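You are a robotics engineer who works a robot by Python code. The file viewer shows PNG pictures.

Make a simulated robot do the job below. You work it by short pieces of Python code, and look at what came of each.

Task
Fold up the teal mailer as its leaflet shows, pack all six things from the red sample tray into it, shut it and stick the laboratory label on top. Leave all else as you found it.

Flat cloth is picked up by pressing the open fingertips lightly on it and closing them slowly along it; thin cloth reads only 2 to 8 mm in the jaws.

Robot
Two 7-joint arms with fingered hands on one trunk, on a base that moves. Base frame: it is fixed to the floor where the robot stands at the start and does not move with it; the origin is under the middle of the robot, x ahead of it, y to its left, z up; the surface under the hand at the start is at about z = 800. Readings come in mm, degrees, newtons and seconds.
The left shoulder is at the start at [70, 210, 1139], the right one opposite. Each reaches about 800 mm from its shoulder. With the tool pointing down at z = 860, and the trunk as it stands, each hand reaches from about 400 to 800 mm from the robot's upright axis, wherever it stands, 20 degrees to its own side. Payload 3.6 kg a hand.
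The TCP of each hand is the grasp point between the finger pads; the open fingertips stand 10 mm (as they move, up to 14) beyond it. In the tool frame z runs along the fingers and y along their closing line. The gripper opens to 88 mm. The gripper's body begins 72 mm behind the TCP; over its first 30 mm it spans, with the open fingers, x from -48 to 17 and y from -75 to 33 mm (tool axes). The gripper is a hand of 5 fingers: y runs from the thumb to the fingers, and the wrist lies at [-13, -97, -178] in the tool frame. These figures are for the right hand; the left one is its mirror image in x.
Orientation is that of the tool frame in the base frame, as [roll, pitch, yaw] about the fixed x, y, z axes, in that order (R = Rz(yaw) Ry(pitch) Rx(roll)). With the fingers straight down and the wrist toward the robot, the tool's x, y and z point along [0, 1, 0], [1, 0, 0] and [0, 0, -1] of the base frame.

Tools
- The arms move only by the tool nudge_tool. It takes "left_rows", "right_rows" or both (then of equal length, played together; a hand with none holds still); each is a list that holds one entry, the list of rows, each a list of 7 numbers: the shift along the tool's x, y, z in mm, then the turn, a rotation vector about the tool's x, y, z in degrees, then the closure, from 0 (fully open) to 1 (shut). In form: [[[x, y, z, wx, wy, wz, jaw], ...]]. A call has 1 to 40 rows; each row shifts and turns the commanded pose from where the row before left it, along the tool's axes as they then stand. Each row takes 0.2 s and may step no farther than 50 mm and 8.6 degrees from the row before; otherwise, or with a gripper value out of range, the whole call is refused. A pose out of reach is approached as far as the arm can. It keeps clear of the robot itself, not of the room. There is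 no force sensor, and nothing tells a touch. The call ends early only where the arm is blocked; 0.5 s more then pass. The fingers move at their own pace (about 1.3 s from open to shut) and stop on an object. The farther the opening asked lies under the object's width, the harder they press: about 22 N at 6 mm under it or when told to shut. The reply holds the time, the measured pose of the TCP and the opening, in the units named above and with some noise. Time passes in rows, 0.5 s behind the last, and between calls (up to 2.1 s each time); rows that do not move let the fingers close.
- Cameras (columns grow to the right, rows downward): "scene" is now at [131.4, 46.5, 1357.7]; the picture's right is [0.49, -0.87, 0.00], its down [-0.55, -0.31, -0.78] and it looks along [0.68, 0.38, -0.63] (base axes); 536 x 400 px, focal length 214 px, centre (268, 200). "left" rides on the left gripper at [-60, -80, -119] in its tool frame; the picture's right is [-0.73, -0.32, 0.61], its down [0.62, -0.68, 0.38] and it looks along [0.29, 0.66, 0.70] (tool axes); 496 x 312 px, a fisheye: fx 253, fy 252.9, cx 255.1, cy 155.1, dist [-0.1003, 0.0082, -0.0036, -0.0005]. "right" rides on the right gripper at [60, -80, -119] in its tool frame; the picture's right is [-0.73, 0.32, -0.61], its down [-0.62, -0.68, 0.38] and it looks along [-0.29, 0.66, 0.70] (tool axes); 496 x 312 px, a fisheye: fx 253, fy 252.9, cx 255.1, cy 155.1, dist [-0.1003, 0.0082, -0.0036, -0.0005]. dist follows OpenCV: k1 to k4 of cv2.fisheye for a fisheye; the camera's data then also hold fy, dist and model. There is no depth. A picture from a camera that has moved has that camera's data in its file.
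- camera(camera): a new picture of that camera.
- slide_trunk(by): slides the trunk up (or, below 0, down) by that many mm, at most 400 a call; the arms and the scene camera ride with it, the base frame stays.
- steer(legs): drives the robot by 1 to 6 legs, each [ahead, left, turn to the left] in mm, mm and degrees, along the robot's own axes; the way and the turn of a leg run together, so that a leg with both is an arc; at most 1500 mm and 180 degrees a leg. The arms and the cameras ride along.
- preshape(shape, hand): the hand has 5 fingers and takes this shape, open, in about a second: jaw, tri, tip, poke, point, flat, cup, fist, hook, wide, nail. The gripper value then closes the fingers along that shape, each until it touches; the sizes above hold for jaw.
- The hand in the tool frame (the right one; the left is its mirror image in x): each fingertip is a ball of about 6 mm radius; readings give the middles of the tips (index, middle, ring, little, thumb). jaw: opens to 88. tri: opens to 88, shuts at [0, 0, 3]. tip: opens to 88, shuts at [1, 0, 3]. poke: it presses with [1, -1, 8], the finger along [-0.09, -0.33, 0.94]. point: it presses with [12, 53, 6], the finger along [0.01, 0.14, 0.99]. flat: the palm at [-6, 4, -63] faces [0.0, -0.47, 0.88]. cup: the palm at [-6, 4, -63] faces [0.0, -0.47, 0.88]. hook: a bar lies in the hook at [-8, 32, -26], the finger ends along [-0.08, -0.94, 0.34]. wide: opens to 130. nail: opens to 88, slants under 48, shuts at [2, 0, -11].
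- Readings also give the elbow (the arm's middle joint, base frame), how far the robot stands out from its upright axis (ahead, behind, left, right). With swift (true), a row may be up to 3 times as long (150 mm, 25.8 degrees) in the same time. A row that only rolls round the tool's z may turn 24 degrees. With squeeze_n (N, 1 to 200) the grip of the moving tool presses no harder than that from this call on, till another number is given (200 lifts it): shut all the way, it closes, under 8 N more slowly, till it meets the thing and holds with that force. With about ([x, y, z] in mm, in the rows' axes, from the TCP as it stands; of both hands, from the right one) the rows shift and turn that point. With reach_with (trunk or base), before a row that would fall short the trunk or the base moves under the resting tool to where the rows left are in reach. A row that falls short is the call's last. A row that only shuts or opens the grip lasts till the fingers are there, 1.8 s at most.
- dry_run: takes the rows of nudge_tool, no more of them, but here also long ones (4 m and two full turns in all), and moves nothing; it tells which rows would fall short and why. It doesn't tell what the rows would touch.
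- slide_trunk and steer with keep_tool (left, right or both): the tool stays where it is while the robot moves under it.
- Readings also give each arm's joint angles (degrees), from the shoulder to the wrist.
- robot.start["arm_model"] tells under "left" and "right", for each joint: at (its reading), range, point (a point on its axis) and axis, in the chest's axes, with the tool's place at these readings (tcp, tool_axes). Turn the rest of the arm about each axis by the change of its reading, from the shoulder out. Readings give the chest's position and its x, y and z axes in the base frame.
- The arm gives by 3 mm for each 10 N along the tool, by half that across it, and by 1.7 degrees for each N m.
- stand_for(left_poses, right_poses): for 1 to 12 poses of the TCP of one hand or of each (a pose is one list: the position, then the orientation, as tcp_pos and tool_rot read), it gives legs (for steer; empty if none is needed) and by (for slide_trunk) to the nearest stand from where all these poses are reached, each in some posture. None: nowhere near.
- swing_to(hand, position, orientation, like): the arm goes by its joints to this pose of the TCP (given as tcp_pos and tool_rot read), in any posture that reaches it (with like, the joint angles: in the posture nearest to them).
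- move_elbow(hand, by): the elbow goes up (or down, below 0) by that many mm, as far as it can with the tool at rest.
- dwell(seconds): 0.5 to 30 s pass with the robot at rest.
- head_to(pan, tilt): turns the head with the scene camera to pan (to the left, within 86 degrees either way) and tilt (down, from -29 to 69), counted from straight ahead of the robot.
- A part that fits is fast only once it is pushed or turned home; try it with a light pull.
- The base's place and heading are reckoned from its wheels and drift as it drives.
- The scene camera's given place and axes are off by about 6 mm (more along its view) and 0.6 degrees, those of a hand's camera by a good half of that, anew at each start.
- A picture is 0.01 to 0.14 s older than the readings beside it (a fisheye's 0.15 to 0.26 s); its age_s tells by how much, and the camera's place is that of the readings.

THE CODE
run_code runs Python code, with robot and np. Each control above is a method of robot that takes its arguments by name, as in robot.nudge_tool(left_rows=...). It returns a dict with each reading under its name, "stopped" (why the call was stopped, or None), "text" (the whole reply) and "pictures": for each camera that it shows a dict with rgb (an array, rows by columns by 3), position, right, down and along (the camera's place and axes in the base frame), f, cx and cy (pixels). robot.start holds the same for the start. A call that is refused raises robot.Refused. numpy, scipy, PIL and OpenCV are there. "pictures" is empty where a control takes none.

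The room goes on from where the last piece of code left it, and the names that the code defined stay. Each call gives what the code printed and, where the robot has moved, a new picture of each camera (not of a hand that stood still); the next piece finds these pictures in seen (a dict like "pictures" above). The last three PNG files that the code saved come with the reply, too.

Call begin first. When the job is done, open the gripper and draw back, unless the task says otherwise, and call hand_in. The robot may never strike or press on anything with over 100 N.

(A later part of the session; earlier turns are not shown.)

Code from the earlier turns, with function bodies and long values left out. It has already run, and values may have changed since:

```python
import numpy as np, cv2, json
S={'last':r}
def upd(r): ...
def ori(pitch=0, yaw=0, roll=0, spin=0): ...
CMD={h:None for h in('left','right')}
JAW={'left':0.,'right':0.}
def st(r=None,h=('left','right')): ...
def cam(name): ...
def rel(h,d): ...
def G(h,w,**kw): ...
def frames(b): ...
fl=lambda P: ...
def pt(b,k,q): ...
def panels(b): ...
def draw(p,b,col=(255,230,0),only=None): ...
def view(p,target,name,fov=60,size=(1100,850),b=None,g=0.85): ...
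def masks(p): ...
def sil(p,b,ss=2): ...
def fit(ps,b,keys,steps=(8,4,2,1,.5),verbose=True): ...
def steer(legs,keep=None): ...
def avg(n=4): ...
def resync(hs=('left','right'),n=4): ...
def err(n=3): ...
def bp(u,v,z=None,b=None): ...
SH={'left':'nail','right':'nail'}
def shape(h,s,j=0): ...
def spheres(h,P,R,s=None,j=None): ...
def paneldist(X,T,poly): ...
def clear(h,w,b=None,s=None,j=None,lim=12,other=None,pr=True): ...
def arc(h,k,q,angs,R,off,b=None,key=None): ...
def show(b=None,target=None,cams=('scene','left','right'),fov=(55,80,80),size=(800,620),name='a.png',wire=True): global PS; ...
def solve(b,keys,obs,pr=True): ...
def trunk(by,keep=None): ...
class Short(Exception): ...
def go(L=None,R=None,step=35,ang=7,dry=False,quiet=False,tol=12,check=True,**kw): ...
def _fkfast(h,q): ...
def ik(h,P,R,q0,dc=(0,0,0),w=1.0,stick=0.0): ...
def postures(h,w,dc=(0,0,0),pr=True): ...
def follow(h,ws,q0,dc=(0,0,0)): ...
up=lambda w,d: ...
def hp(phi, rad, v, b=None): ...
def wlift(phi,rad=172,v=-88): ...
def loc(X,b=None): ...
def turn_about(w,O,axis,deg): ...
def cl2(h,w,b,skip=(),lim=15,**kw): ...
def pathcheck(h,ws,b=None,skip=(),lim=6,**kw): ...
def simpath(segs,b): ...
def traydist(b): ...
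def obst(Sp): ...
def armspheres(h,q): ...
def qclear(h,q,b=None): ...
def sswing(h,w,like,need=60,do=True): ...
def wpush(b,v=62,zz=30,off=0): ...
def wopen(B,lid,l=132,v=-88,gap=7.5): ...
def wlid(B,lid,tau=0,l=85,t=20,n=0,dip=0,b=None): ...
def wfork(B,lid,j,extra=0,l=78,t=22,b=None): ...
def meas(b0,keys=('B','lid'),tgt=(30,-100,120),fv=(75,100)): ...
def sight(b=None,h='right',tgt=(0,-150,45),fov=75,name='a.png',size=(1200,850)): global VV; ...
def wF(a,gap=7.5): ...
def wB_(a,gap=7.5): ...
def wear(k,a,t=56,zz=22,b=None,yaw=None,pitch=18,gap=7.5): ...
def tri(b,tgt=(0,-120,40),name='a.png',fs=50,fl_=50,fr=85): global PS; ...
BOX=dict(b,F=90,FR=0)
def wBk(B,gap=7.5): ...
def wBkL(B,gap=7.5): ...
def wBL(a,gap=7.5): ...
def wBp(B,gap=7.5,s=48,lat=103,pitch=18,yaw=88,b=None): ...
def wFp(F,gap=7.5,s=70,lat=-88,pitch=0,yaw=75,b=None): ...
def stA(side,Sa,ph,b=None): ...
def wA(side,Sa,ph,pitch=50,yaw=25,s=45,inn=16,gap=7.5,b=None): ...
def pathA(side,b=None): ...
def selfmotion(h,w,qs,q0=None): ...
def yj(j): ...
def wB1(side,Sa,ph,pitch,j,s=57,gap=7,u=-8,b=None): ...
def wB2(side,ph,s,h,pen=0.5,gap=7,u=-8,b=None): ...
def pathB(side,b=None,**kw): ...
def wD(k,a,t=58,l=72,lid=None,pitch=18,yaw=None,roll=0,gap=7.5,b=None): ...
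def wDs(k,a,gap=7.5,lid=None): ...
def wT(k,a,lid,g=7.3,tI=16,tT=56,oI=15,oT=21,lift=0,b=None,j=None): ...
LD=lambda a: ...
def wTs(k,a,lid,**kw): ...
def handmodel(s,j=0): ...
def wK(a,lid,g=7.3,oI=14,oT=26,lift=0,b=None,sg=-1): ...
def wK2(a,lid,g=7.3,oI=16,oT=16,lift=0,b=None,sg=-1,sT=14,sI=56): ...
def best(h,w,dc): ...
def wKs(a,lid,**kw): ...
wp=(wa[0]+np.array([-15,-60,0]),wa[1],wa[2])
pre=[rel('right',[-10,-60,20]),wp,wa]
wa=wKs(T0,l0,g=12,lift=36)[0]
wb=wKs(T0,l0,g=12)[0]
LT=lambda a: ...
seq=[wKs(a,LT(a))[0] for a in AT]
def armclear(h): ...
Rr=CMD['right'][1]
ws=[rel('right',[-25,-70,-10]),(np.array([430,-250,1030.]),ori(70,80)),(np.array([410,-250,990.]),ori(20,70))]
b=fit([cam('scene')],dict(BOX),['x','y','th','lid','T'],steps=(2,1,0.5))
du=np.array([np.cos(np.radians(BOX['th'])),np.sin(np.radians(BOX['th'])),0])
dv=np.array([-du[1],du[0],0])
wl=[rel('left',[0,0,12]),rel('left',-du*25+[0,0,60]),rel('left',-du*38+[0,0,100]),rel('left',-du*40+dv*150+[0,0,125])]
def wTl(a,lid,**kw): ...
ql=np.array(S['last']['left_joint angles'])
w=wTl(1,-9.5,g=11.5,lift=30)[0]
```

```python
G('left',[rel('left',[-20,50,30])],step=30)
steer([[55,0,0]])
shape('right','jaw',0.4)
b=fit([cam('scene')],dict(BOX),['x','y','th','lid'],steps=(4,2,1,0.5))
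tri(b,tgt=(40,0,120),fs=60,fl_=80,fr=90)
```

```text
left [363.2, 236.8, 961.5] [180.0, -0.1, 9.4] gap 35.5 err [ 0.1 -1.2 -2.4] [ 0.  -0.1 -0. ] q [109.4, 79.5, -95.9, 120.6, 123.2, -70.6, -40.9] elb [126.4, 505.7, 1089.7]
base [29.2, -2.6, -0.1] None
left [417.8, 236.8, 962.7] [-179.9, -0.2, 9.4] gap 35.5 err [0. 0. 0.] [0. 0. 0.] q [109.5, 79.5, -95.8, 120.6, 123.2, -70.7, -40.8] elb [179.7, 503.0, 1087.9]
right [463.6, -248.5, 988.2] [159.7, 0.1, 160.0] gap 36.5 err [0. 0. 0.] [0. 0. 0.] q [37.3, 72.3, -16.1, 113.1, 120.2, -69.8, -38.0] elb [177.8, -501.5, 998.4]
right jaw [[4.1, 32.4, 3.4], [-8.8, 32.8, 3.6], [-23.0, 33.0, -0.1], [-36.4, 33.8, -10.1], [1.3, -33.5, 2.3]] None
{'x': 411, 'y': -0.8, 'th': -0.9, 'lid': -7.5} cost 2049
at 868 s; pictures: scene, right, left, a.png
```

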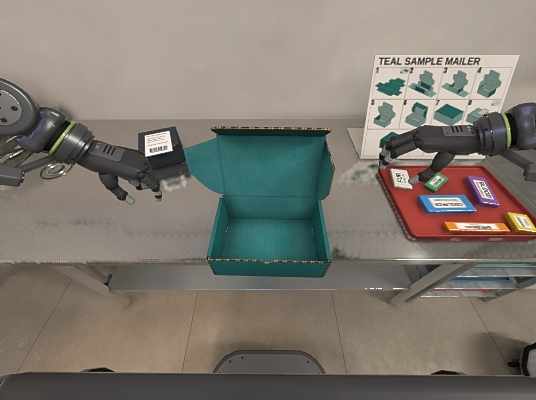

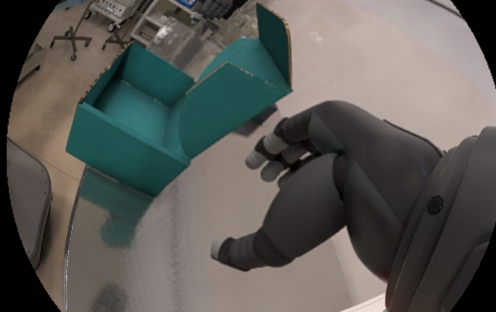

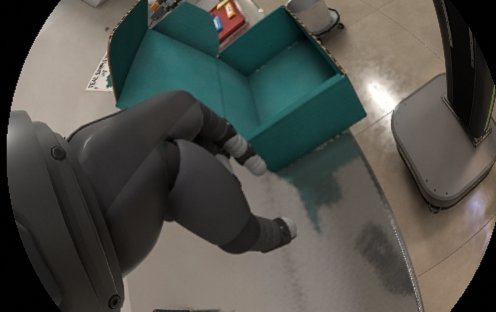

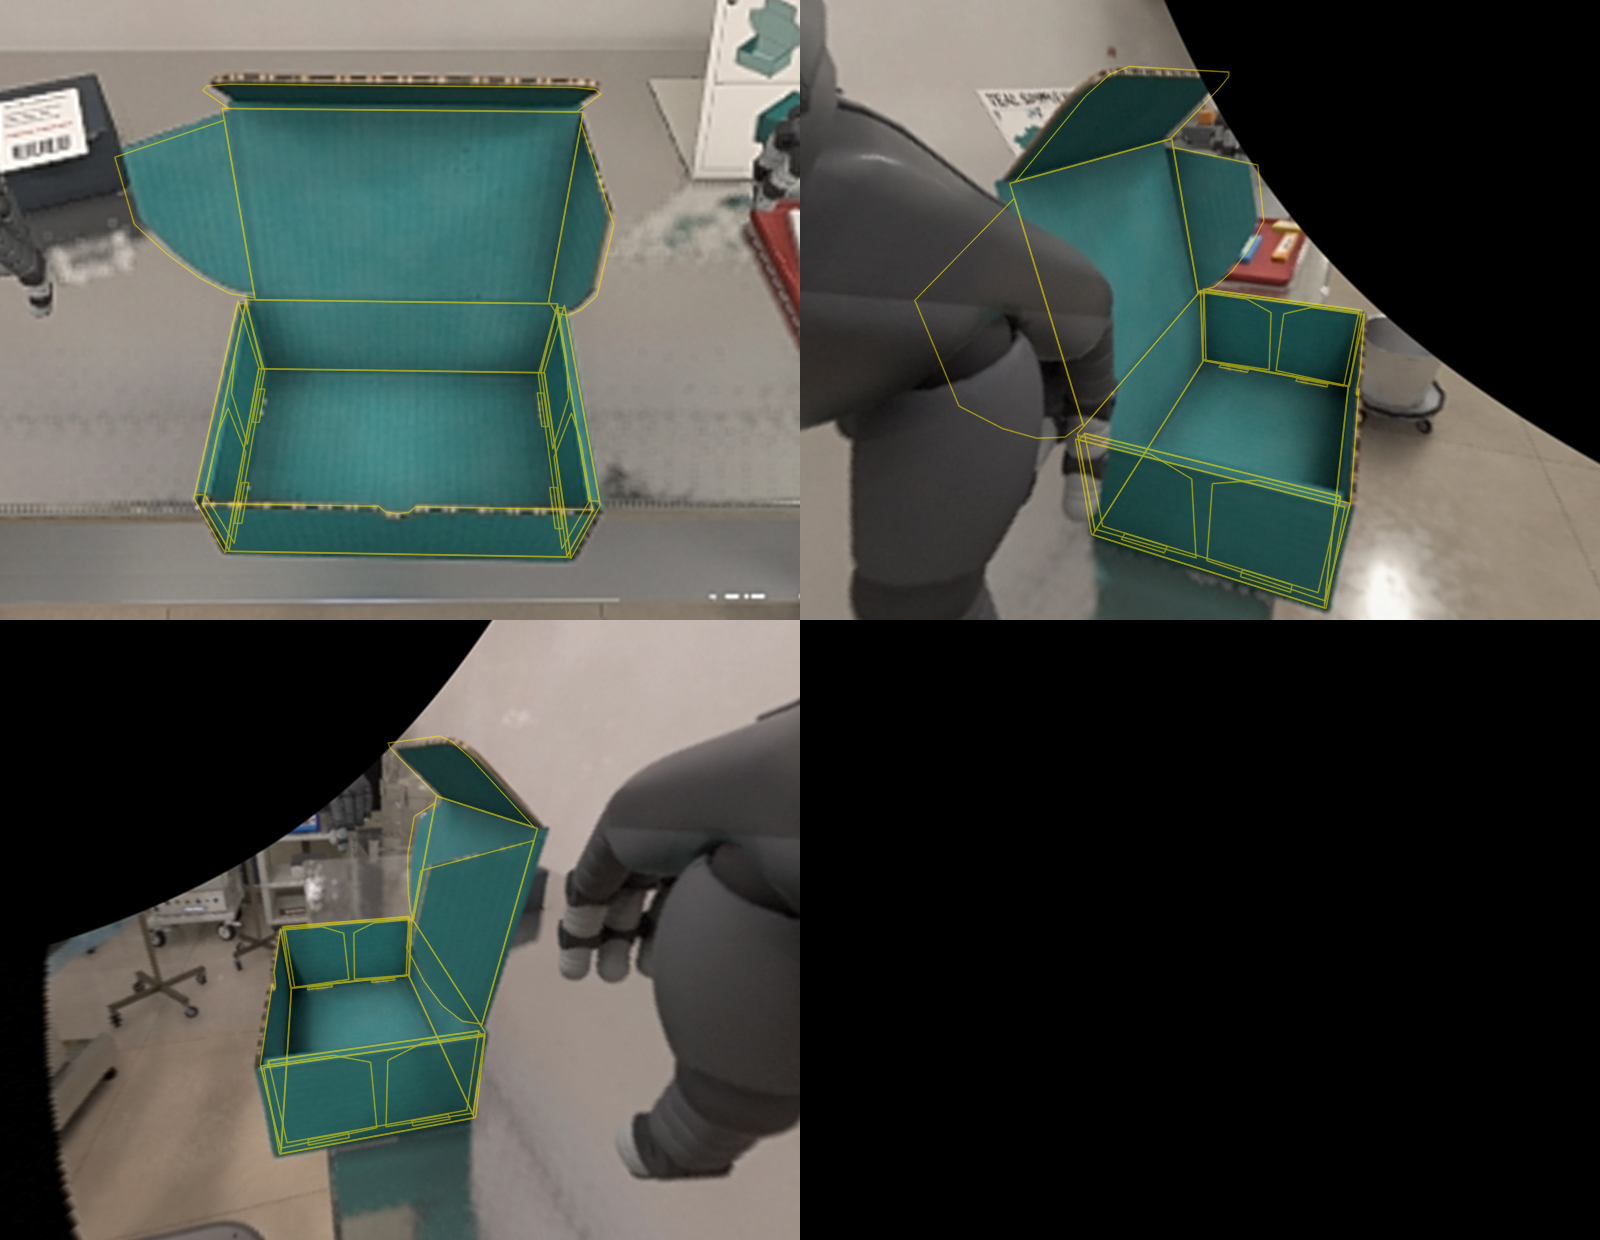

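```python
BOX.update(x=409.5,y=-0.3,th=-0.9,lid=-10.3,DR=85)
WH=(bp(5,-22,808.7),ori(0,30+BOX['th']))
ws=[(bp(-35,-230,950),ori(5,55)),(bp(-42,-110,925),ori(0,40)),(bp(-30,-22,915),WH[1]),(bp(-8,-22,870),WH[1]),up(WH,25),up(WH,6)]
pathcheck('right',ws,lim=14,skip=('base',))
go(R=ws+[WH],dry=True)
G('right',ws,step=25); G('right',[WH],step=5); print(armclear('right'))
wa=wTl(1,-10.3,g=11.5,lift=28)[0]; wb=wTl(1,-10.3,g=11.5)[0]
wp=(wa[0]+np.array([-35,25,8]),wTl(25,-3,g=11.5)[0][1],wa[2])
pre=[rel('left',[0,0,50]),wp,wa]
LDl=lambda a:np.interp(a,[1,30],[-10.3,-5])
ADl=[1,12,25,38,50,62]; seq=[wTl(a,LDl(a))[0] for a in ADl]
pathcheck('left',pre,lim=12,j=wa[2])
go(L=pre+[wb]+seq,dry=True)
```

```text
right path 31 steps; worst [((2.5, 'DR', 'f3'), 15), ((3.1, 'DR', 'f3'), 14), ((5.2, 'table', 'f0'), 30), ((10.9, 'B', 'f3'), 29)]
17 rows: ['right hand would fall short: row 5, 6, 7, 8, 9, 10, 11 (row 5: joint 4 at its end (1 is at the shoulder); short by 11.0 mm and 1.0 degrees; another posture of the arm reaches the last pose; with reach_with the robot looks for a place from which the rows are in reach)']
['right hand would fall short: row 6, 7, 8, 9, 10, 11, 12, 13, 14 (row 6: joint 4 at its end (1 is at the shoulder); short by 4.0 mm and 0.0 degrees; another posture of the arm reaches the last pose; with reach_with the robot looks for a place from which the rows are in reach)']
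Traceback (most recent call last):
  File "code164", line 6, in <module>
    G('right',ws,step=25); G('right',[WH],step=5); print(armclear('right'))
    ~^^^^^^^^^^^^^^^^^^^^
  File "code16", line 13, in G
    def G(h,w,**kw): return go(**{('L' if h=='left' else 'R'):w},**kw)
                            ~~^^^^^^^^^^^^^^^^^^^^^^^^^^^^^^^^^^^^^^^^
  File "code40", line 14, in go
    print([l for l in d['text'].split('\n') if 'fingertips' not in l]); raise Short('dry run fails at chunk %d'%s)
                                                                        ^^^^^^^^^^^^^^^^^^^^^^^^^^^^^^^^^^^^^^^^^^
Short: dry run fails at chunk 0
at 868 s; pictures: scene
```

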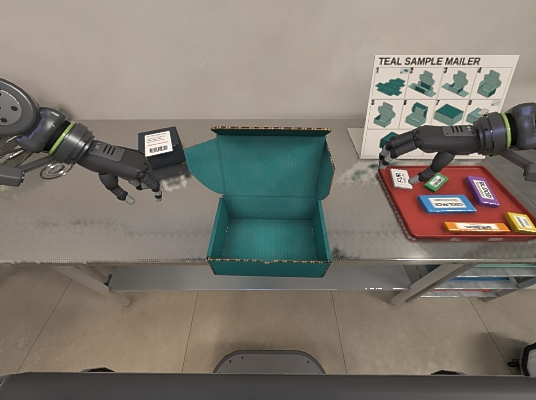

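```python
trunk(150,keep='both'); st()
WH=(bp(5,-22,808.7),ori(0,30+BOX['th']))
ws=[(bp(-45,-230,945),ori(5,60)),(bp(-58,-110,912),ori(0,55)),(bp(-48,-35,908),ori(0,45)),(bp(-25,-22,885),ori(0,35)),(bp(-8,-22,860),WH[1]),up(WH,25),up(WH,6)]
pathcheck('right',ws,lim=16,skip=('base',))
go(R=ws+[WH],dry=True)
wa=wTl(1,-10.3,g=11.5,lift=28)[0]; wb=wTl(1,-10.3,g=11.5)[0]
wp=(wa[0]+np.array([-35,25,8]),wTl(25,-3,g=11.5)[0][1],wa[2])
pre=[rel('left',[0,0,50]),wp,wa]
LDl=lambda a:np.interp(a,[1,30],[-10.3,-5])
ADl=[1,12,25,38,50,62]; seq=[wTl(a,LDl(a))[0] for a in ADl]
pathcheck('left',pre,lim=12,j=wa[2])
go(L=pre+[wb]+seq,dry=True)
```

```text
chest [30.7, -2.5, 1210.3] None
left [419.1, 236.6, 960.6] [-179.9, -0.1, 9.4] gap 35.5 err [ 1.3 -0.2 -2.1] [-0.   0.1 -0. ] q [94.3, 79.3, -108.7, 120.9, 111.8, -50.3, -51.4] elb [182.8, 503.8, 1209.5]
right [462.9, -248.9, 988.2] [159.7, 0.0, 160.0] gap 52.8 err [-0.7 -0.4  0. ] [0.  0.1 0. ] q [13.2, 71.4, -17.6, 111.9, 117.2, -54.9, -57.6] elb [149.7, -499.9, 1112.1]
right path 33 steps; worst [((5.2, 'table', 'f0'), 32), ((10.9, 'B', 'f3'), 31), ((11.2, 'B', 'f3'), 30), ((13.4, 'F', 'th'), 23)]
17 rows: ['every row is in reach']
left path 15 steps; worst [((3.2, 'DL', 'th'), 13), ((6.6, 'DL', 'th'), 14), ((6.7, 'DL', 'th'), 12)]
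23 rows: ['every row is in reach']
at 871 s; pictures: scene
```

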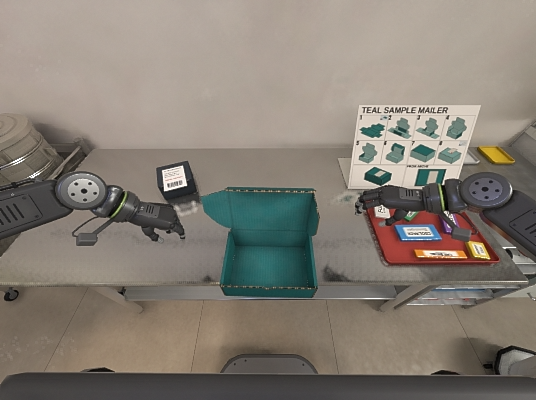

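```python
G('right',ws,step=25); G('right',[WH],step=5); print(armclear('right'))
wp=(wp[0]+np.array([0,0,8]),wp[1],wp[2]); wa=wTl(1,-10.3,g=11.5,lift=33)[0]
pre=[rel('left',[0,0,50]),wp,wa]
pathcheck('left',pre,lim=12,j=wa[2])
G('left',pre,step=25)
r=upd(robot.dwell(seconds=0.5)); print(r['left_fingertips']); st()
tri(BOX,tgt=(95,140,200),fs=35,fl_=60,fr=80)
```

```text
right [415.4, -22.3, 816.8] [-179.7, 0.1, 119.1] gap 52.5 err [1.2 0.1 2.1] [-0.2  0.2 -0. ] q [33.8, 33.9, -75.0, 120.4, 13.0, -71.1, 52.1] elb [255.3, -360.9, 994.1]
right [414.5, -21.4, 812.7] [179.8, 0.0, 119.1] gap 52.5 err [0.3 1.  4. ] [ 0.1 -0.2 -0. ] q [33.3, 34.1, -75.1, 119.9, 12.0, -69.9, 52.3] elb [251.9, -361.6, 992.2]
{'tray': 167, 'table': 146, 'box': 57}
left path 15 steps; worst [((8.5, 'DL', 'th'), 13), ((10.0, 'DL', 'th'), 14)]
left [518.2, 161.1, 1023.4] [151.6, -1.1, -23.6] gap 36.9 err [-2.6  1.8 -0.1] [ 0.1 -0.5  1.1] q [92.7, 46.4, -109.3, 74.1, 163.8, -80.3, -104.7] elb [329.7, 411.9, 1213.7]
[[0.0, 25.3, 4.1], [8.3, -3.3, -39.5], [21.2, -6.0, -47.0], [30.4, -6.9, -52.2], [-0.1, -25.3, 2.3]]
left [518.3, 161.1, 1023.4] [151.6, -1.1, -23.6] gap 36.9 err [-2.5  1.8 -0.1] [ 0.1 -0.5  1.1] q [92.7, 46.5, -109.3, 74.2, 163.8, -80.3, -104.7] elb [329.7, 411.9, 1213.7]
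right [414.8, -21.5, 813.0] [179.9, 0.0, 119.1] gap 42.4 err [0.6 0.9 4.3] [ 0.  -0.1 -0. ] q [33.9, 34.2, -75.5, 120.2, 12.3, -70.3, 52.6] elb [253.9, -360.0, 989.2]
at 882 s; pictures: scene, right, left, a.png
```

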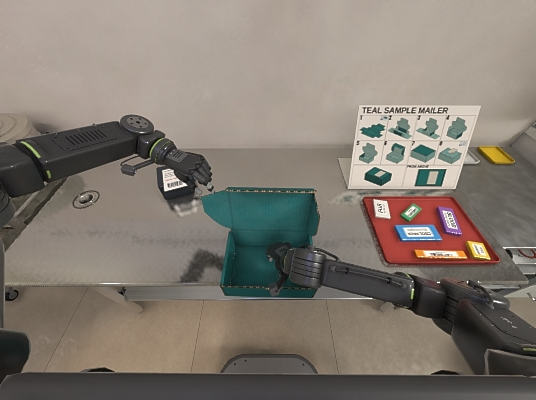

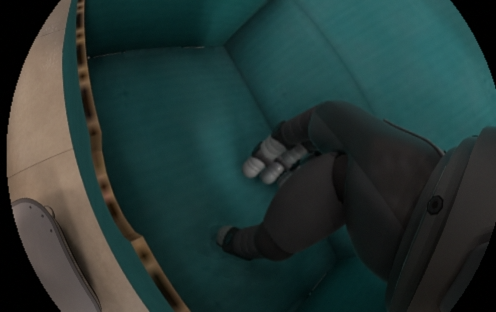

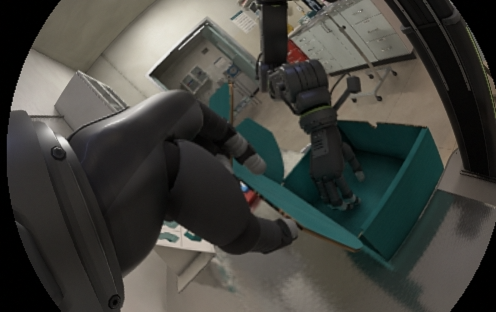

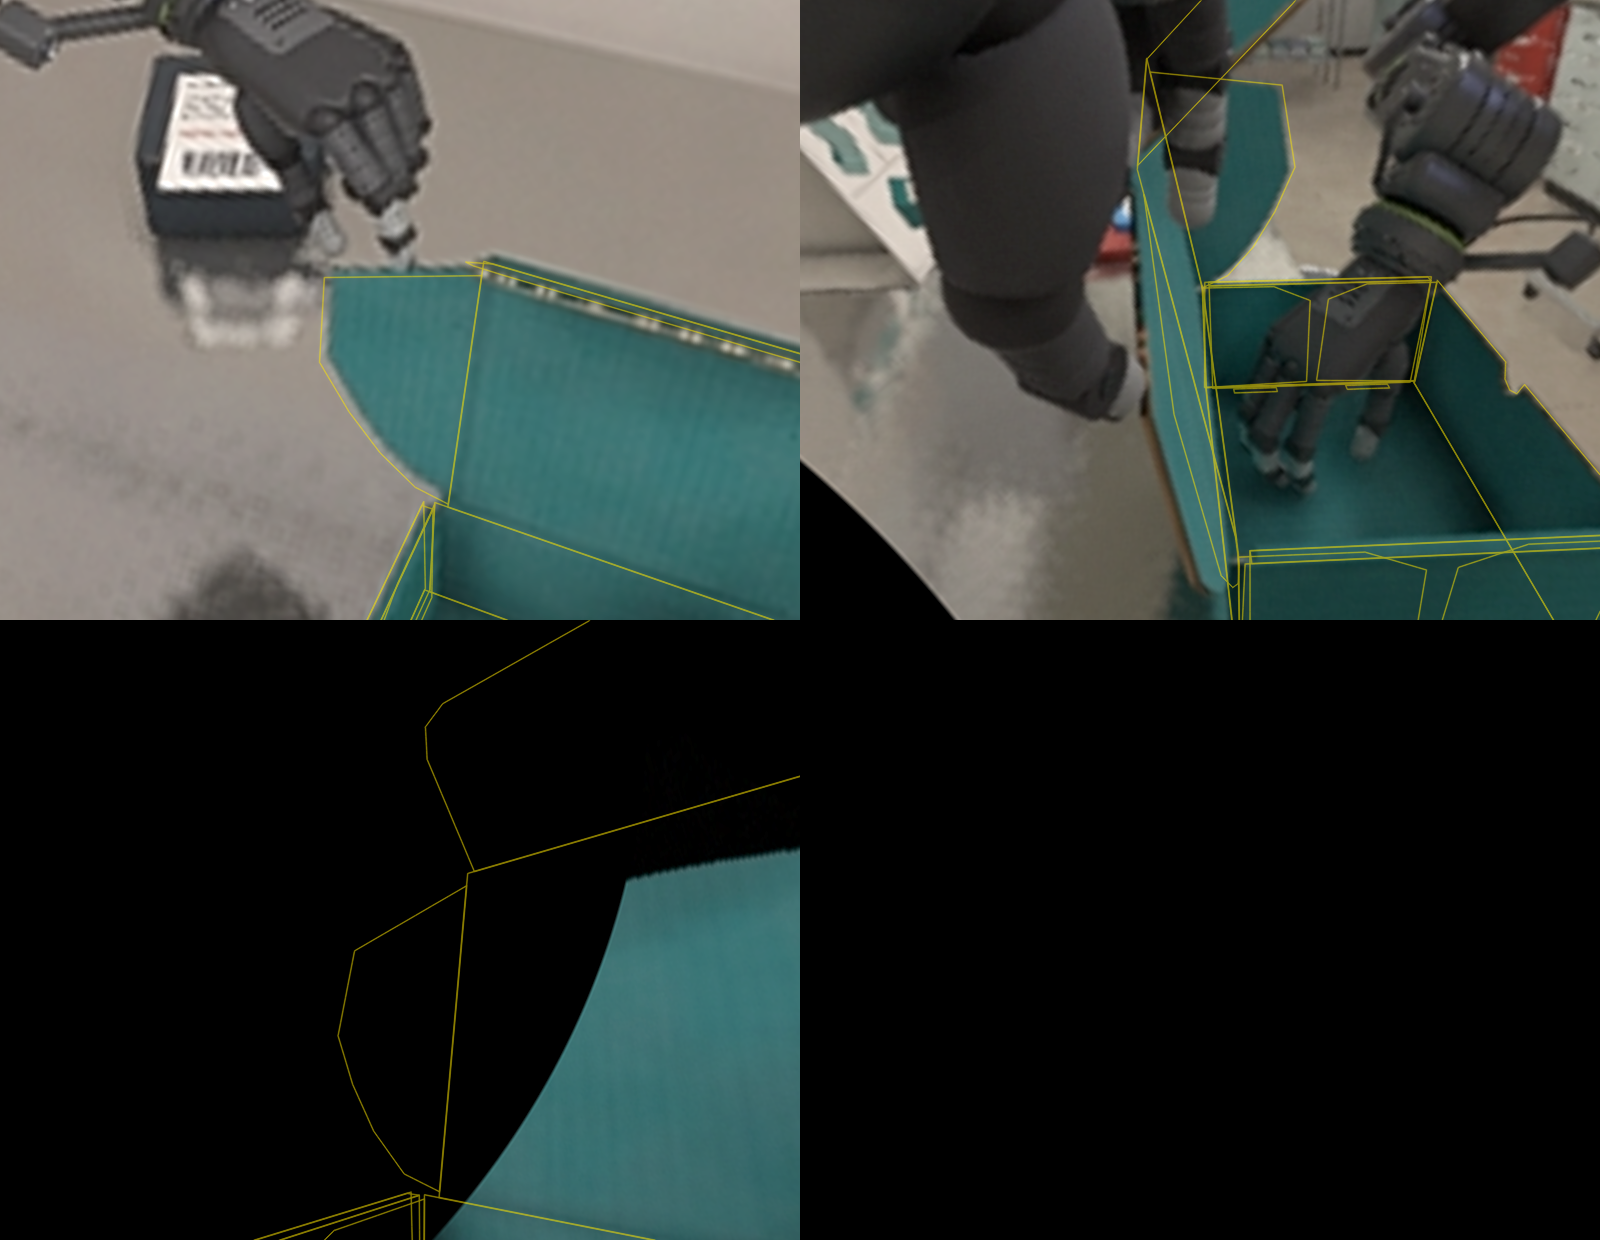

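```python
BOX.update(DL=-5,lid=-10.8)
wa2=wTl(1,-10.3,g=11.5,lift=22)[0]
G('left',[(wa[0]+du*5-dv*2,wa[1],wa[2]),(wa2[0]+du*5-dv*2,wa2[1],wa2[2])],step=5,check=False)
tri(BOX,tgt=(95,140,200),fs=35,fl_=50,fr=80)
```

```text
left [521.0, 153.9, 1013.7] [151.6, -1.1, -23.6] gap 36.9 err [-2.7  1.6 -0.1] [ 0.1 -0.5  1.1] q [90.8, 45.4, -107.2, 73.1, 162.5, -80.1, -104.2] elb [334.3, 405.9, 1202.7]
at 883 s; pictures: scene, right, left, a.png
```

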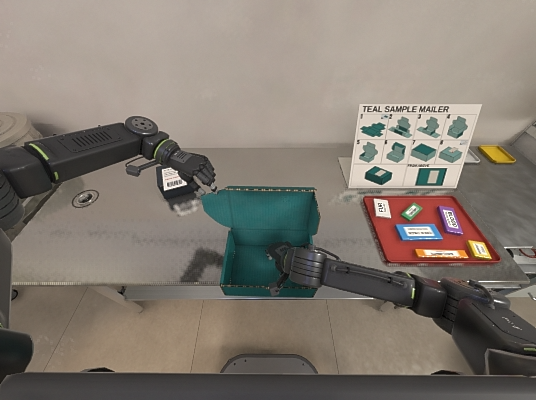

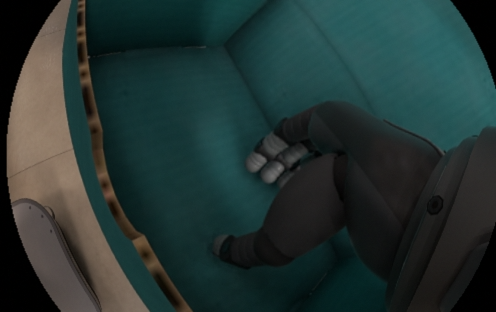

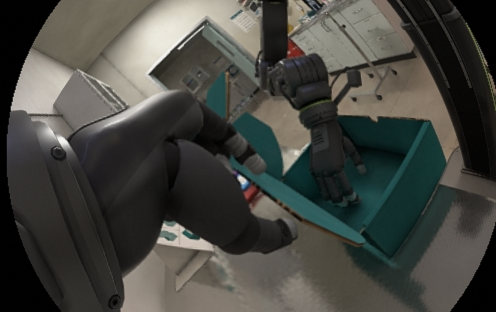

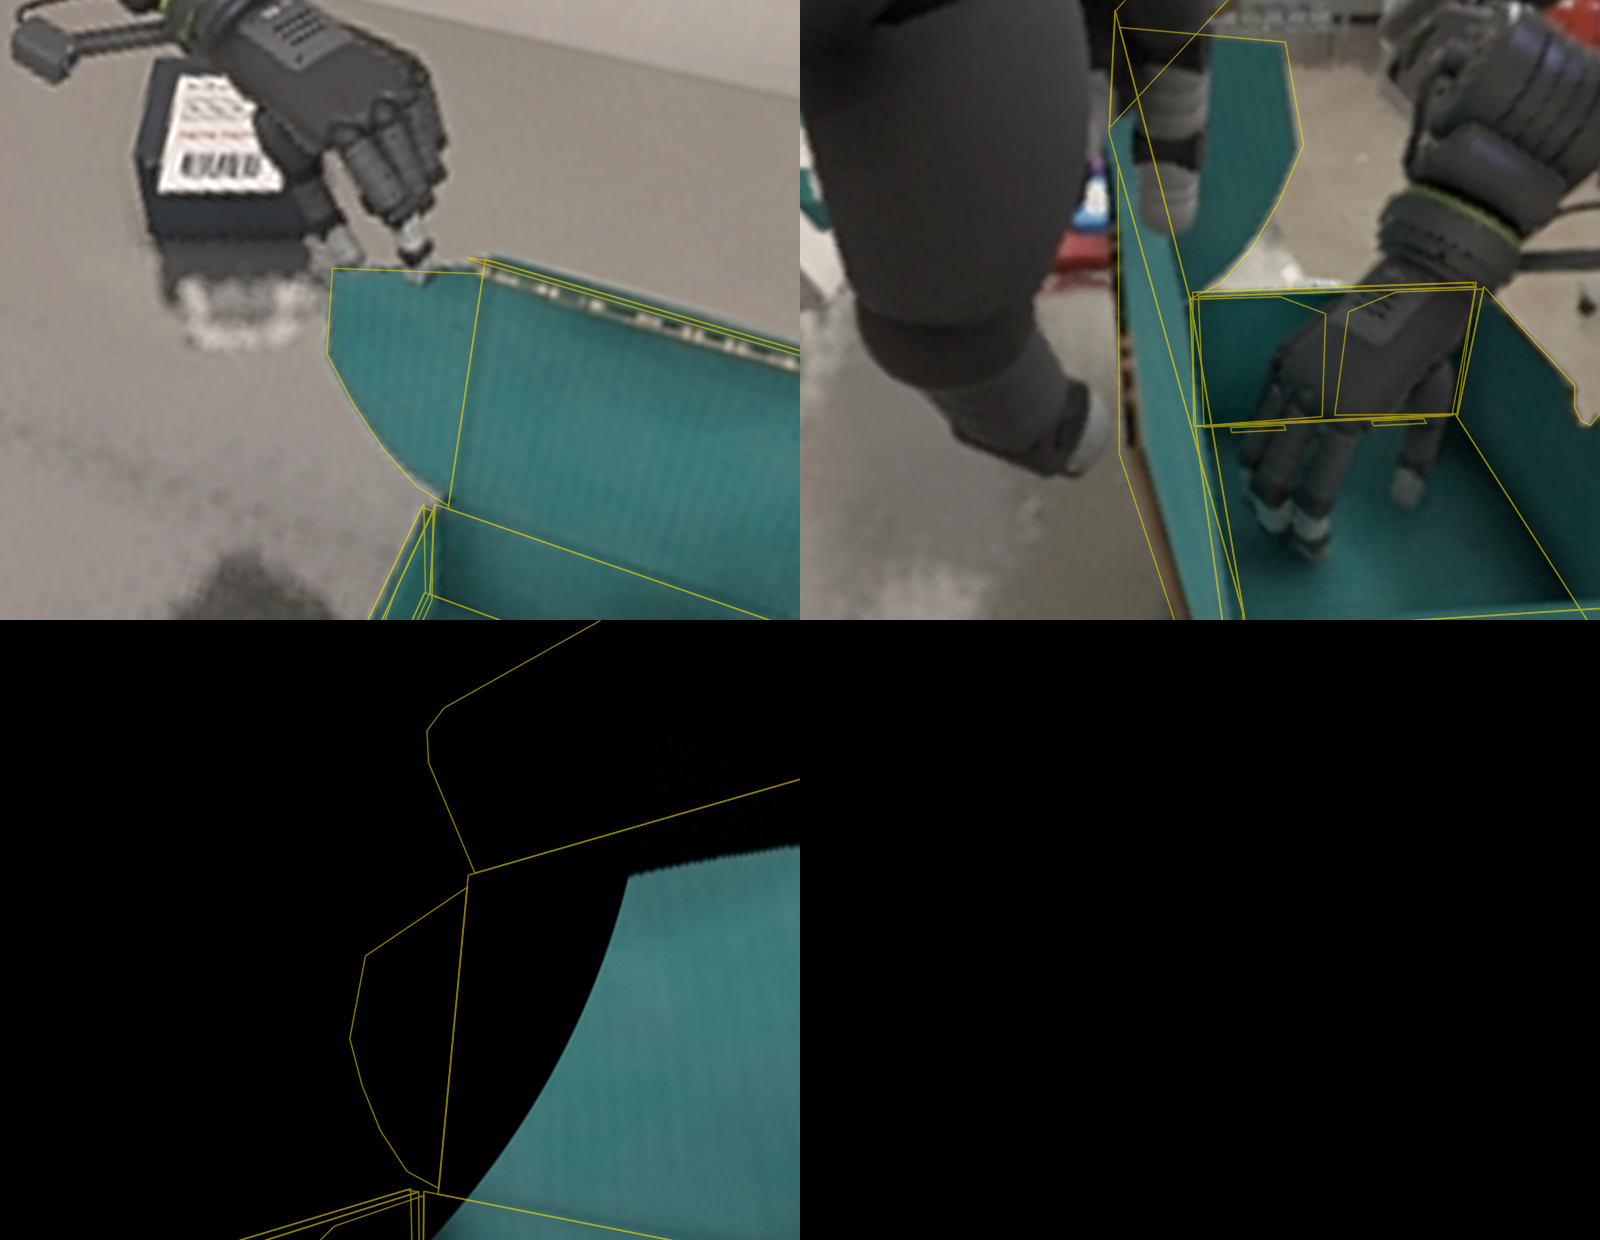

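```python
G('left',[(wb[0]+du*5-dv*2,wb[1],wb[2])],step=6)
G('left',seq,step=8,ang=4)
print(S['last']['left_fingertips']); st(None,['right'])
tri(dict(BOX,DL=58,lid=-5),tgt=(65,125,200),fs=35,fl_=60,fr=80)
```

```text
left [516.8, 143.5, 993.6] [151.6, -1.1, -23.6] gap 36.9 err [-2.7  0.9 -0.9] [ 0.1 -0.5  1.1] q [87.3, 45.2, -104.6, 74.4, 160.3, -77.8, -104.0] elb [334.1, 403.2, 1187.5]
left [463.5, 126.7, 996.6] [159.4, -3.6, 44.3] gap 34.0 err [-2.2 -0.9 -2.4] [-0.  -0.3  0.8] q [89.9, 71.6, -106.8, 137.5, 34.8, -30.5, 47.3] elb [221.3, 489.1, 1193.0]
[[-0.1, 22.2, 2.8], [8.3, -3.3, -39.5], [21.2, -6.0, -47.0], [30.6, -7.0, -52.5], [1.1, -23.4, 1.8]]
right [414.8, -21.3, 813.0] [179.6, 0.1, 119.2] gap 51.8 err [0.6 1.1 4.3] [ 0.1 -0.4  0.1] q [34.4, 34.3, -75.2, 121.3, 12.8, -71.3, 52.6] elb [255.1, -366.3, 984.3]
at 889 s; pictures: scene, left, a.png
```

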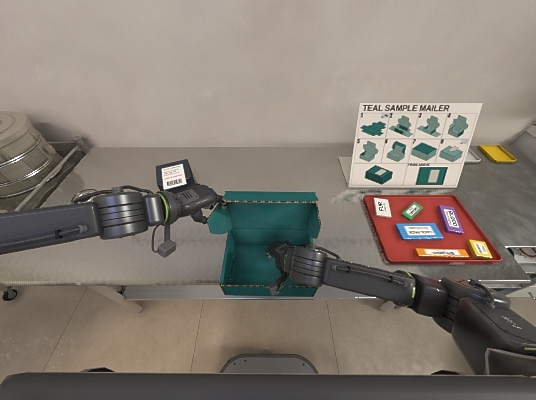

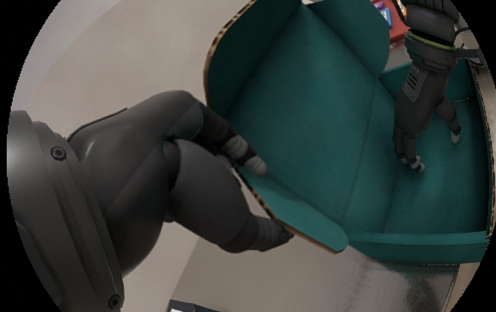

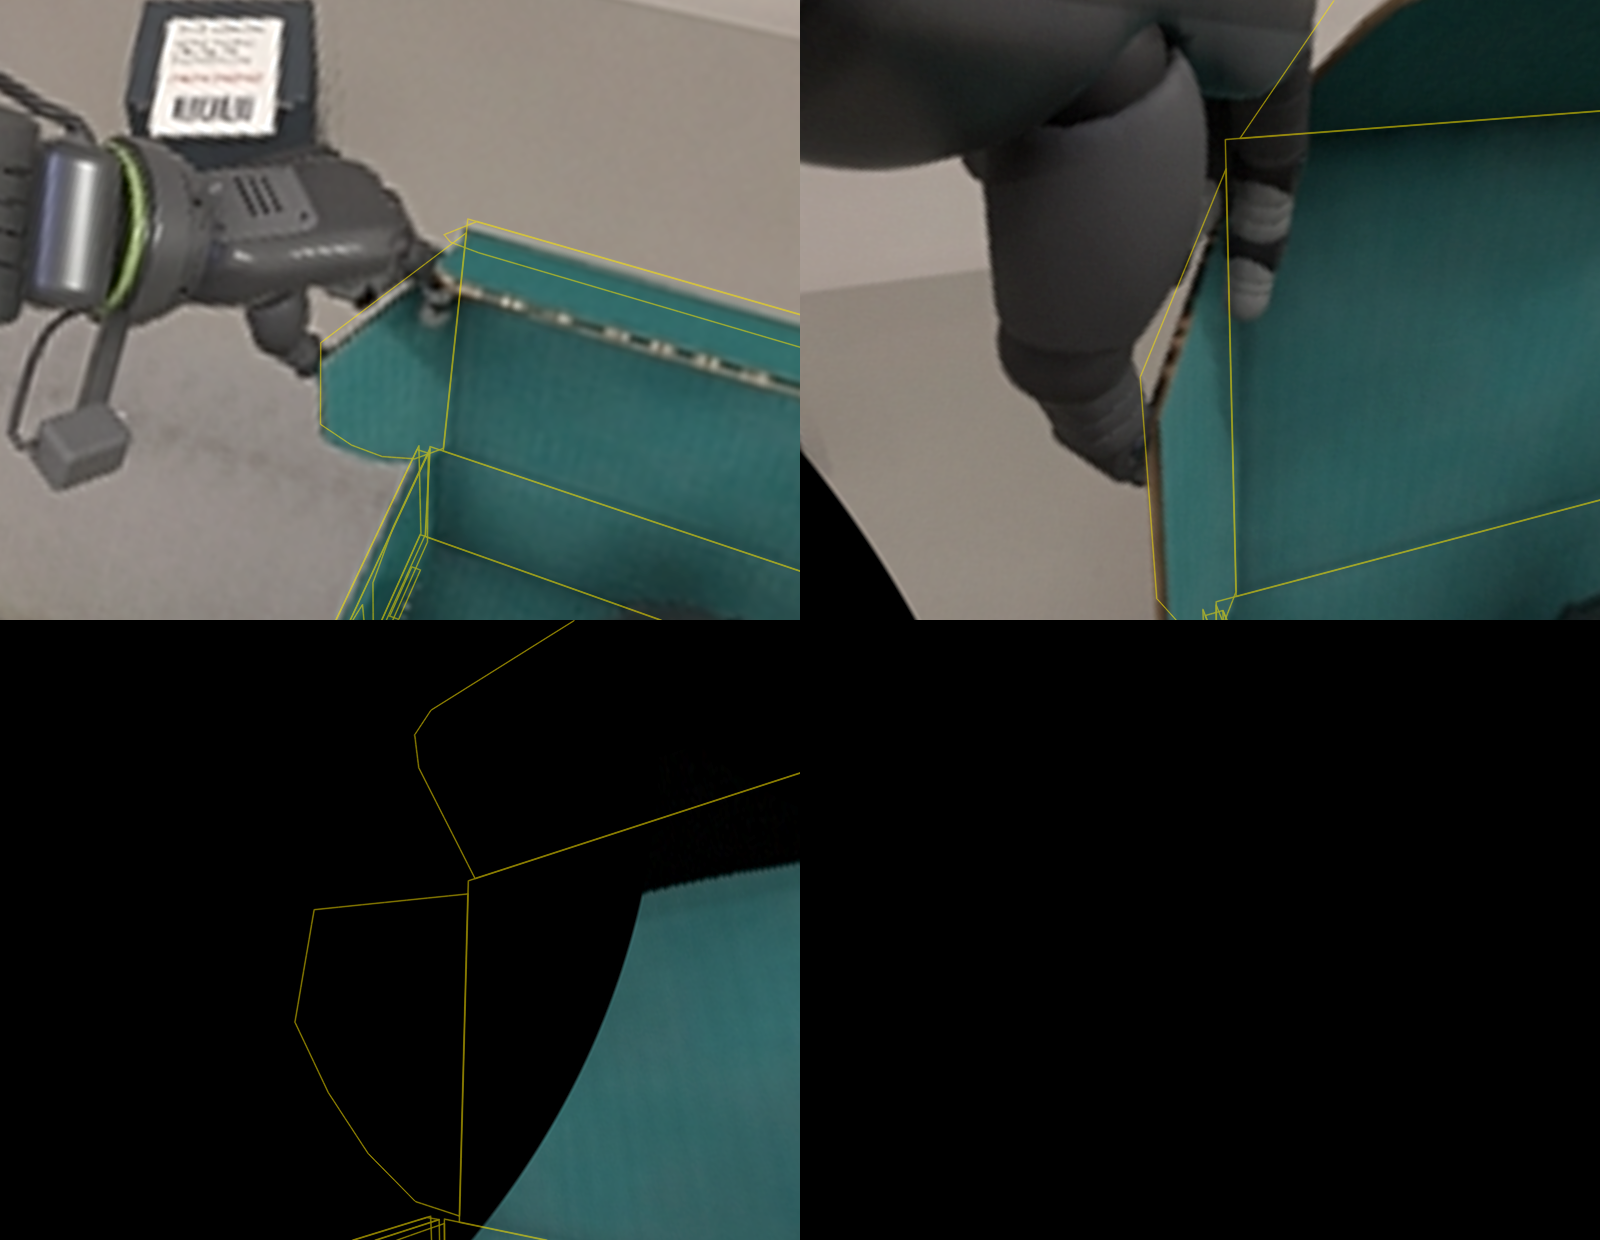

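```python
b=dict(BOX,lid=-2,DL=58)
tri(b,tgt=(80,60,180),fs=70,fl_=80,fr=100)
st()
```

```text
left [463.5, 126.7, 996.6] [159.4, -3.6, 44.3] gap 34.0 err [-2.2 -0.9 -2.4] [-0.  -0.3  0.8] q [89.9, 71.6, -106.8, 137.5, 34.8, -30.5, 47.3] elb [221.3, 489.1, 1193.0]
right [414.8, -21.3, 813.0] [179.6, 0.1, 119.2] gap 51.8 err [0.6 1.1 4.3] [ 0.1 -0.4  0.1] q [34.4, 34.3, -75.2, 121.3, 12.8, -71.3, 52.6] elb [255.1, -366.3, 984.3]
at 889 s; pictures: a.png
```

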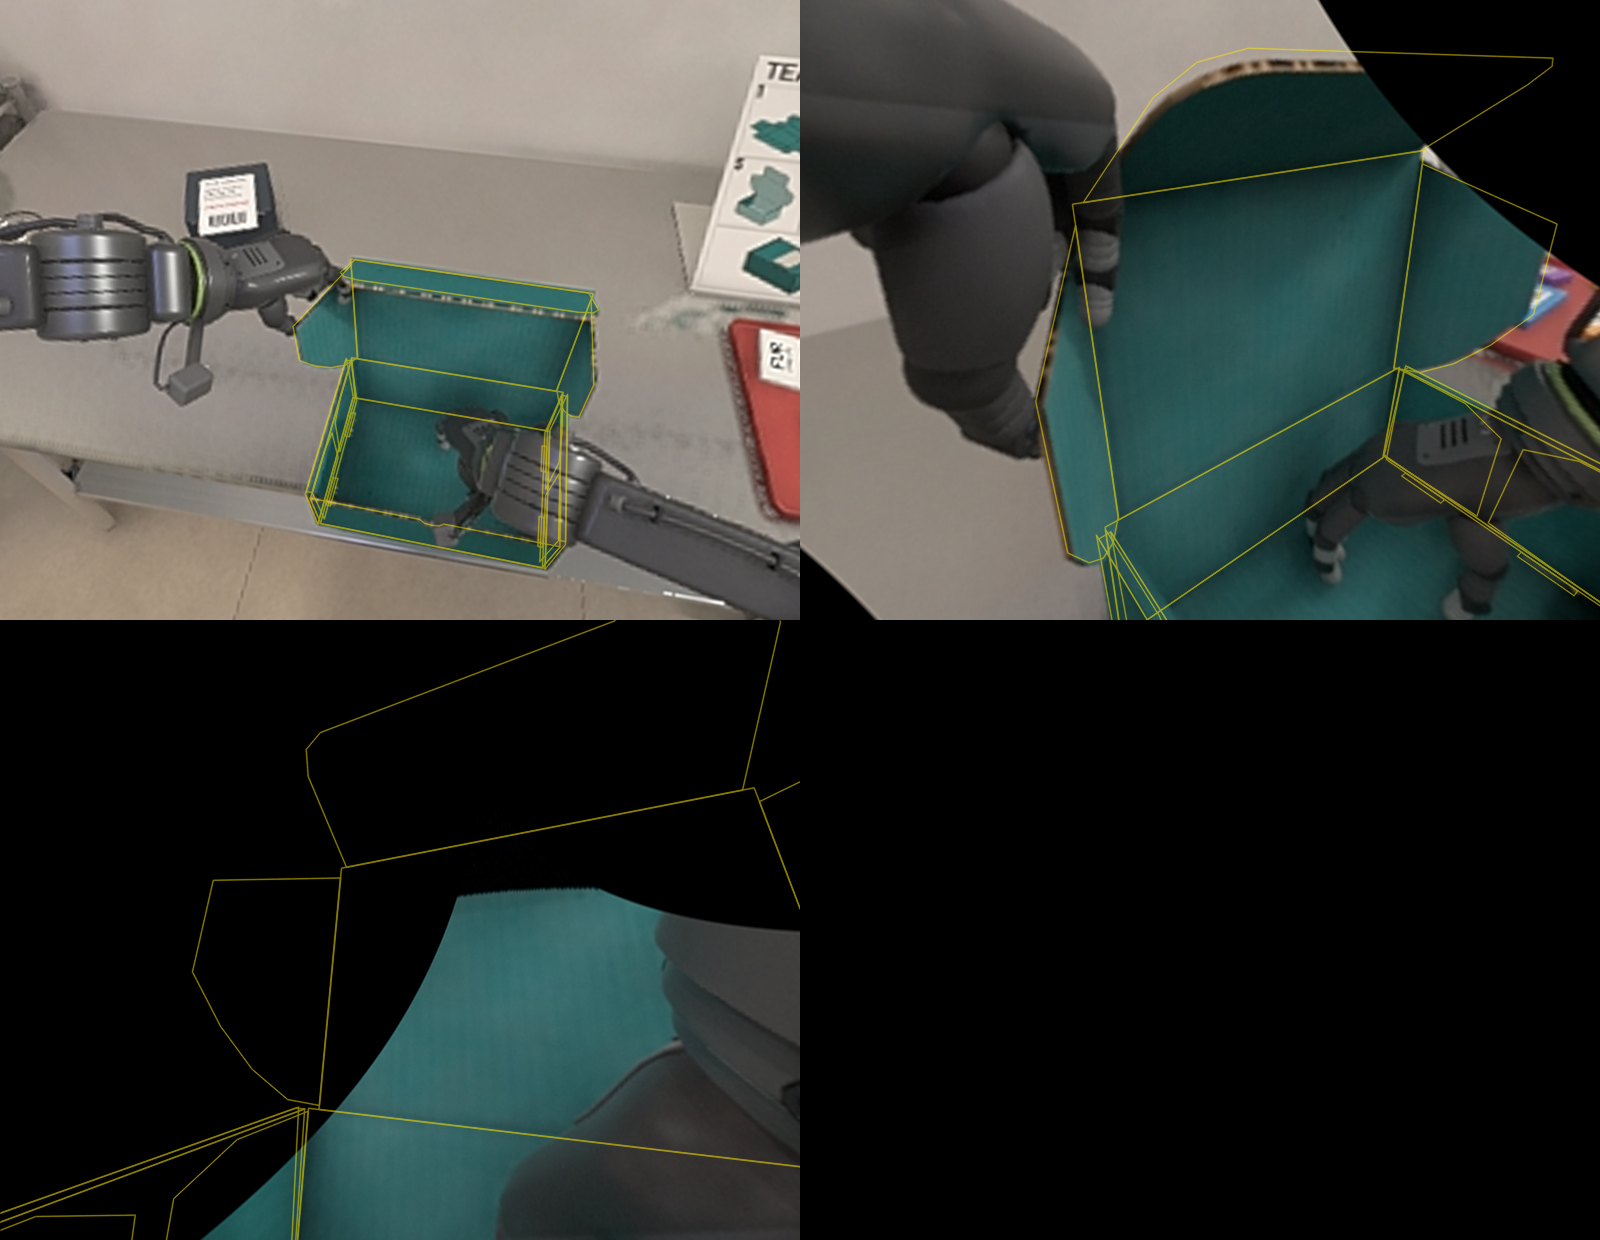

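```python
for a,lid,g,lift in[(52,-4,7.3,0),(44,-5,9,0),(38,-6,11.5,0),(38,-6,11.5,18),(38,-6,11.5,35),(38,-6,11.5,60)]:
    w,b=wTl(a,lid,g=g,lift=lift); print(a,w[0].round(1),round(w[2],2),cl2('left',w,b,lim=15,j=w[2]))
print(JAW,SH)
w,b=wTl(38,-6,g=11.5,lift=60); print(w[1].round(2))
```

```text
52 [468.7 133.4 998.3] 0.62 [(-0.4, 'DL', 'th'), (0.5, 'DL', 'f0'), (5.9, 'T', 'f0'), (7.6, 'DL', 'curl1'), (14.7, 'DL', 'thb')]
44 [475.4 137.2 998.4] 0.6 [(1.3, 'DL', 'th'), (2.2, 'DL', 'f0'), (7.4, 'DL', 'curl1'), (7.4, 'T', 'f0')]
38 [481.2 139.5 998.4] 0.58 [(3.8, 'DL', 'th'), (4.7, 'DL', 'f0'), (7.1, 'DL', 'curl1'), (9.5, 'T', 'f0'), (14.8, 'DL', 'curl2')]
38 [ 478.6  145.8 1015. ] 0.58 [(3.8, 'DL', 'th'), (5.2, 'DL', 'f0'), (10.7, 'T', 'f0')]
38 [ 476.2  151.9 1030.8] 0.58 [(11.5, 'DL', 'th')]
38 [ 472.7  160.7 1053.9] 0.58 []
{'left': np.float64(0.6215834010189301), 'right': 0.4} {'left': 'tip', 'right': 'jaw'}
[[ 1.   0.1  0.1]
 [ 0.2 -0.9 -0.3]
 [ 0.1  0.4 -0.9]]
at 889 s; pictures: none, as the robot has not moved
```

```python
ws=[wTl(a,lid,g=g)[0] for a,lid,g in[(52,-4,7.5),(44,-5,9),(38,-6,11.5)]]
G('left',ws,step=6,ang=3)
robot.dwell(seconds=0.5)
b=dict(BOX,lid=-6,DL=38)
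tri(b,tgt=(80,100,180),fs=50,fl_=80,fr=100)
```

```text
left [478.8, 139.0, 996.3] [158.2, -4.6, 12.2] gap 34.9 err [-2.4 -0.5 -2.1] [ 0.2 -0.2  1. ] q [91.3, 68.9, -105.3, 116.4, 133.0, -30.5, -64.7] elb [235.6, 481.9, 1194.7]
at 893 s; pictures: scene, left, a.png
```

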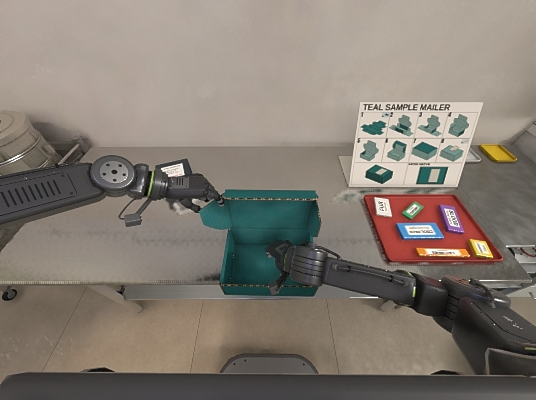

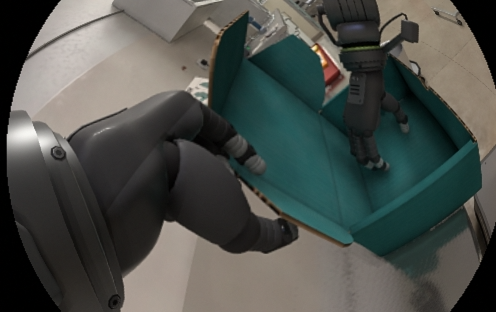

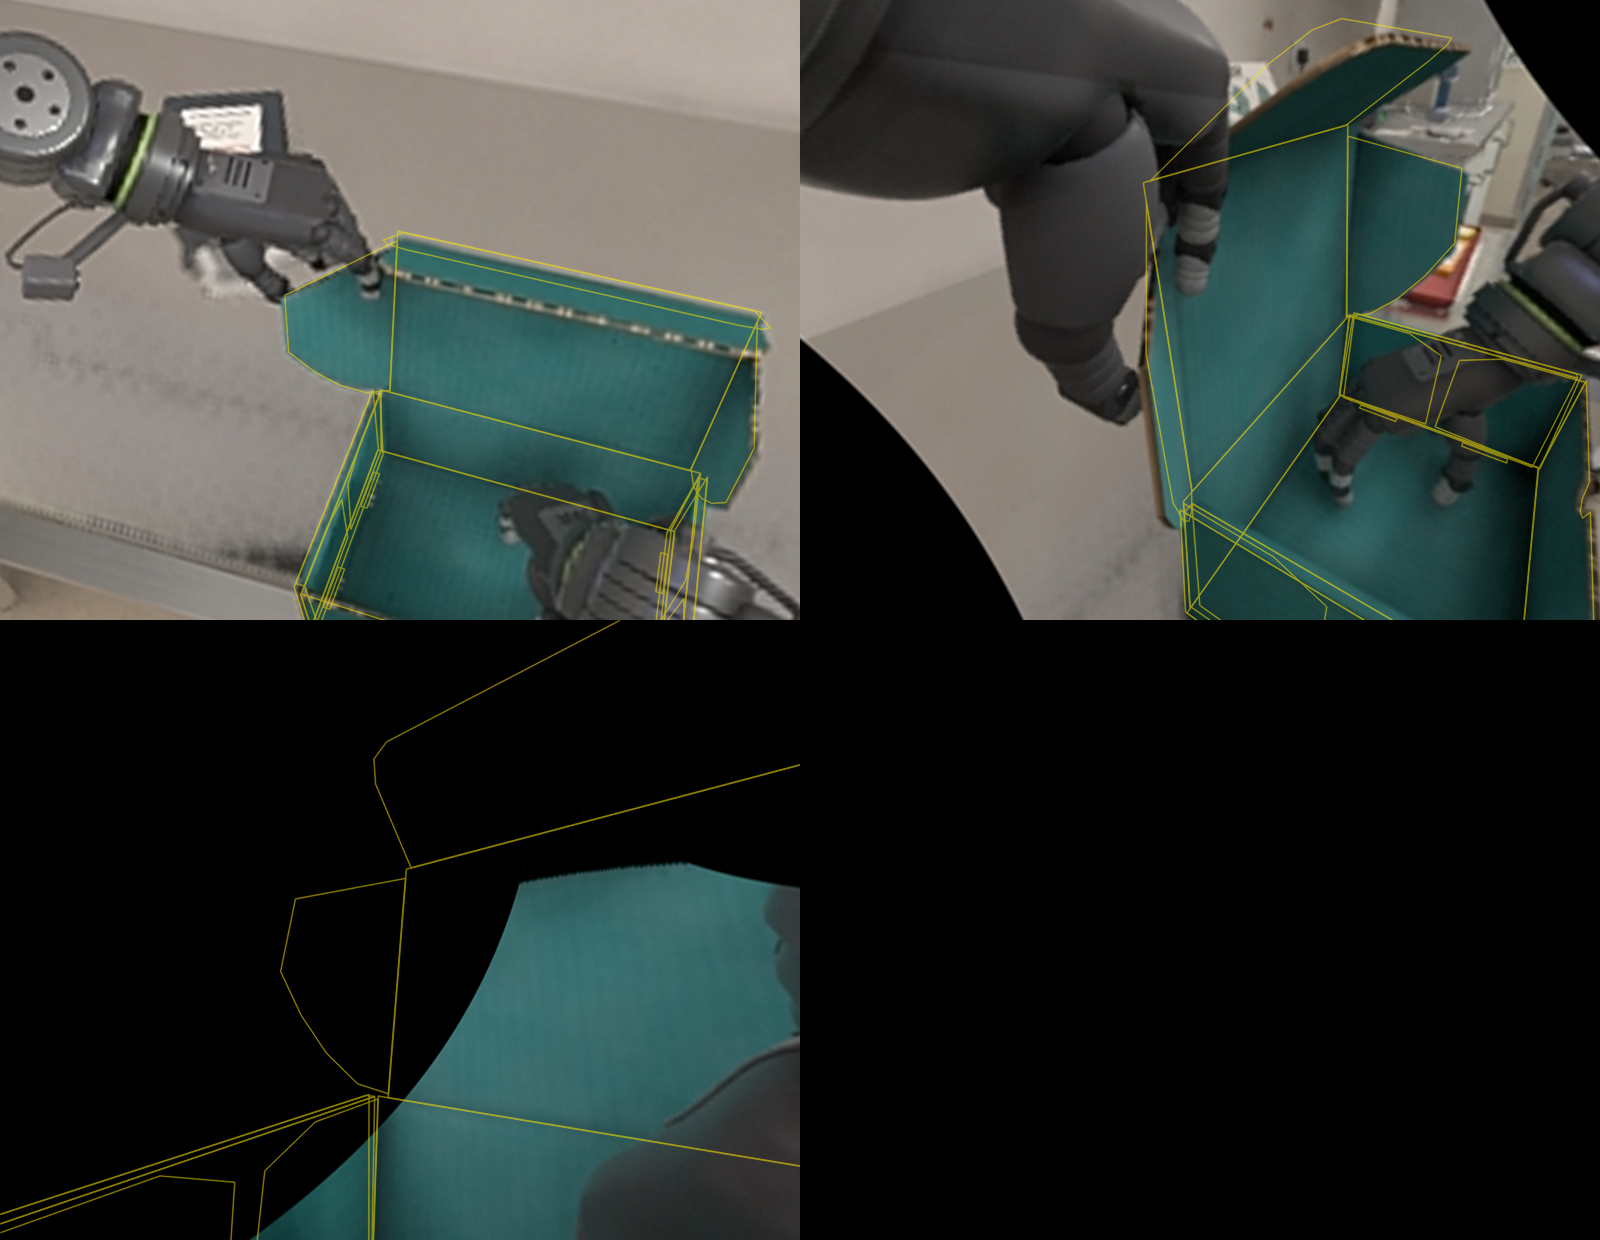

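```python
ws=[wTl(38,-6,g=11.5,lift=l)[0] for l in(18,35,65)]
G('left',ws,step=10,ang=3)
robot.dwell(seconds=0.5)
b=dict(BOX,lid=-6,DL=35)
tri(b,tgt=(80,100,180),fs=50,fl_=80,fr=100)
```

```text
left [468.1, 163.8, 1057.0] [158.1, -4.7, 12.4] gap 34.9 err [-3.9  1.3 -1.5] [ 0.2 -0.3  1.2] q [97.1, 74.7, -101.3, 118.9, 133.4, -38.9, -59.4] elb [210.8, 497.8, 1212.6]
at 895 s; pictures: scene, left, a.png
```

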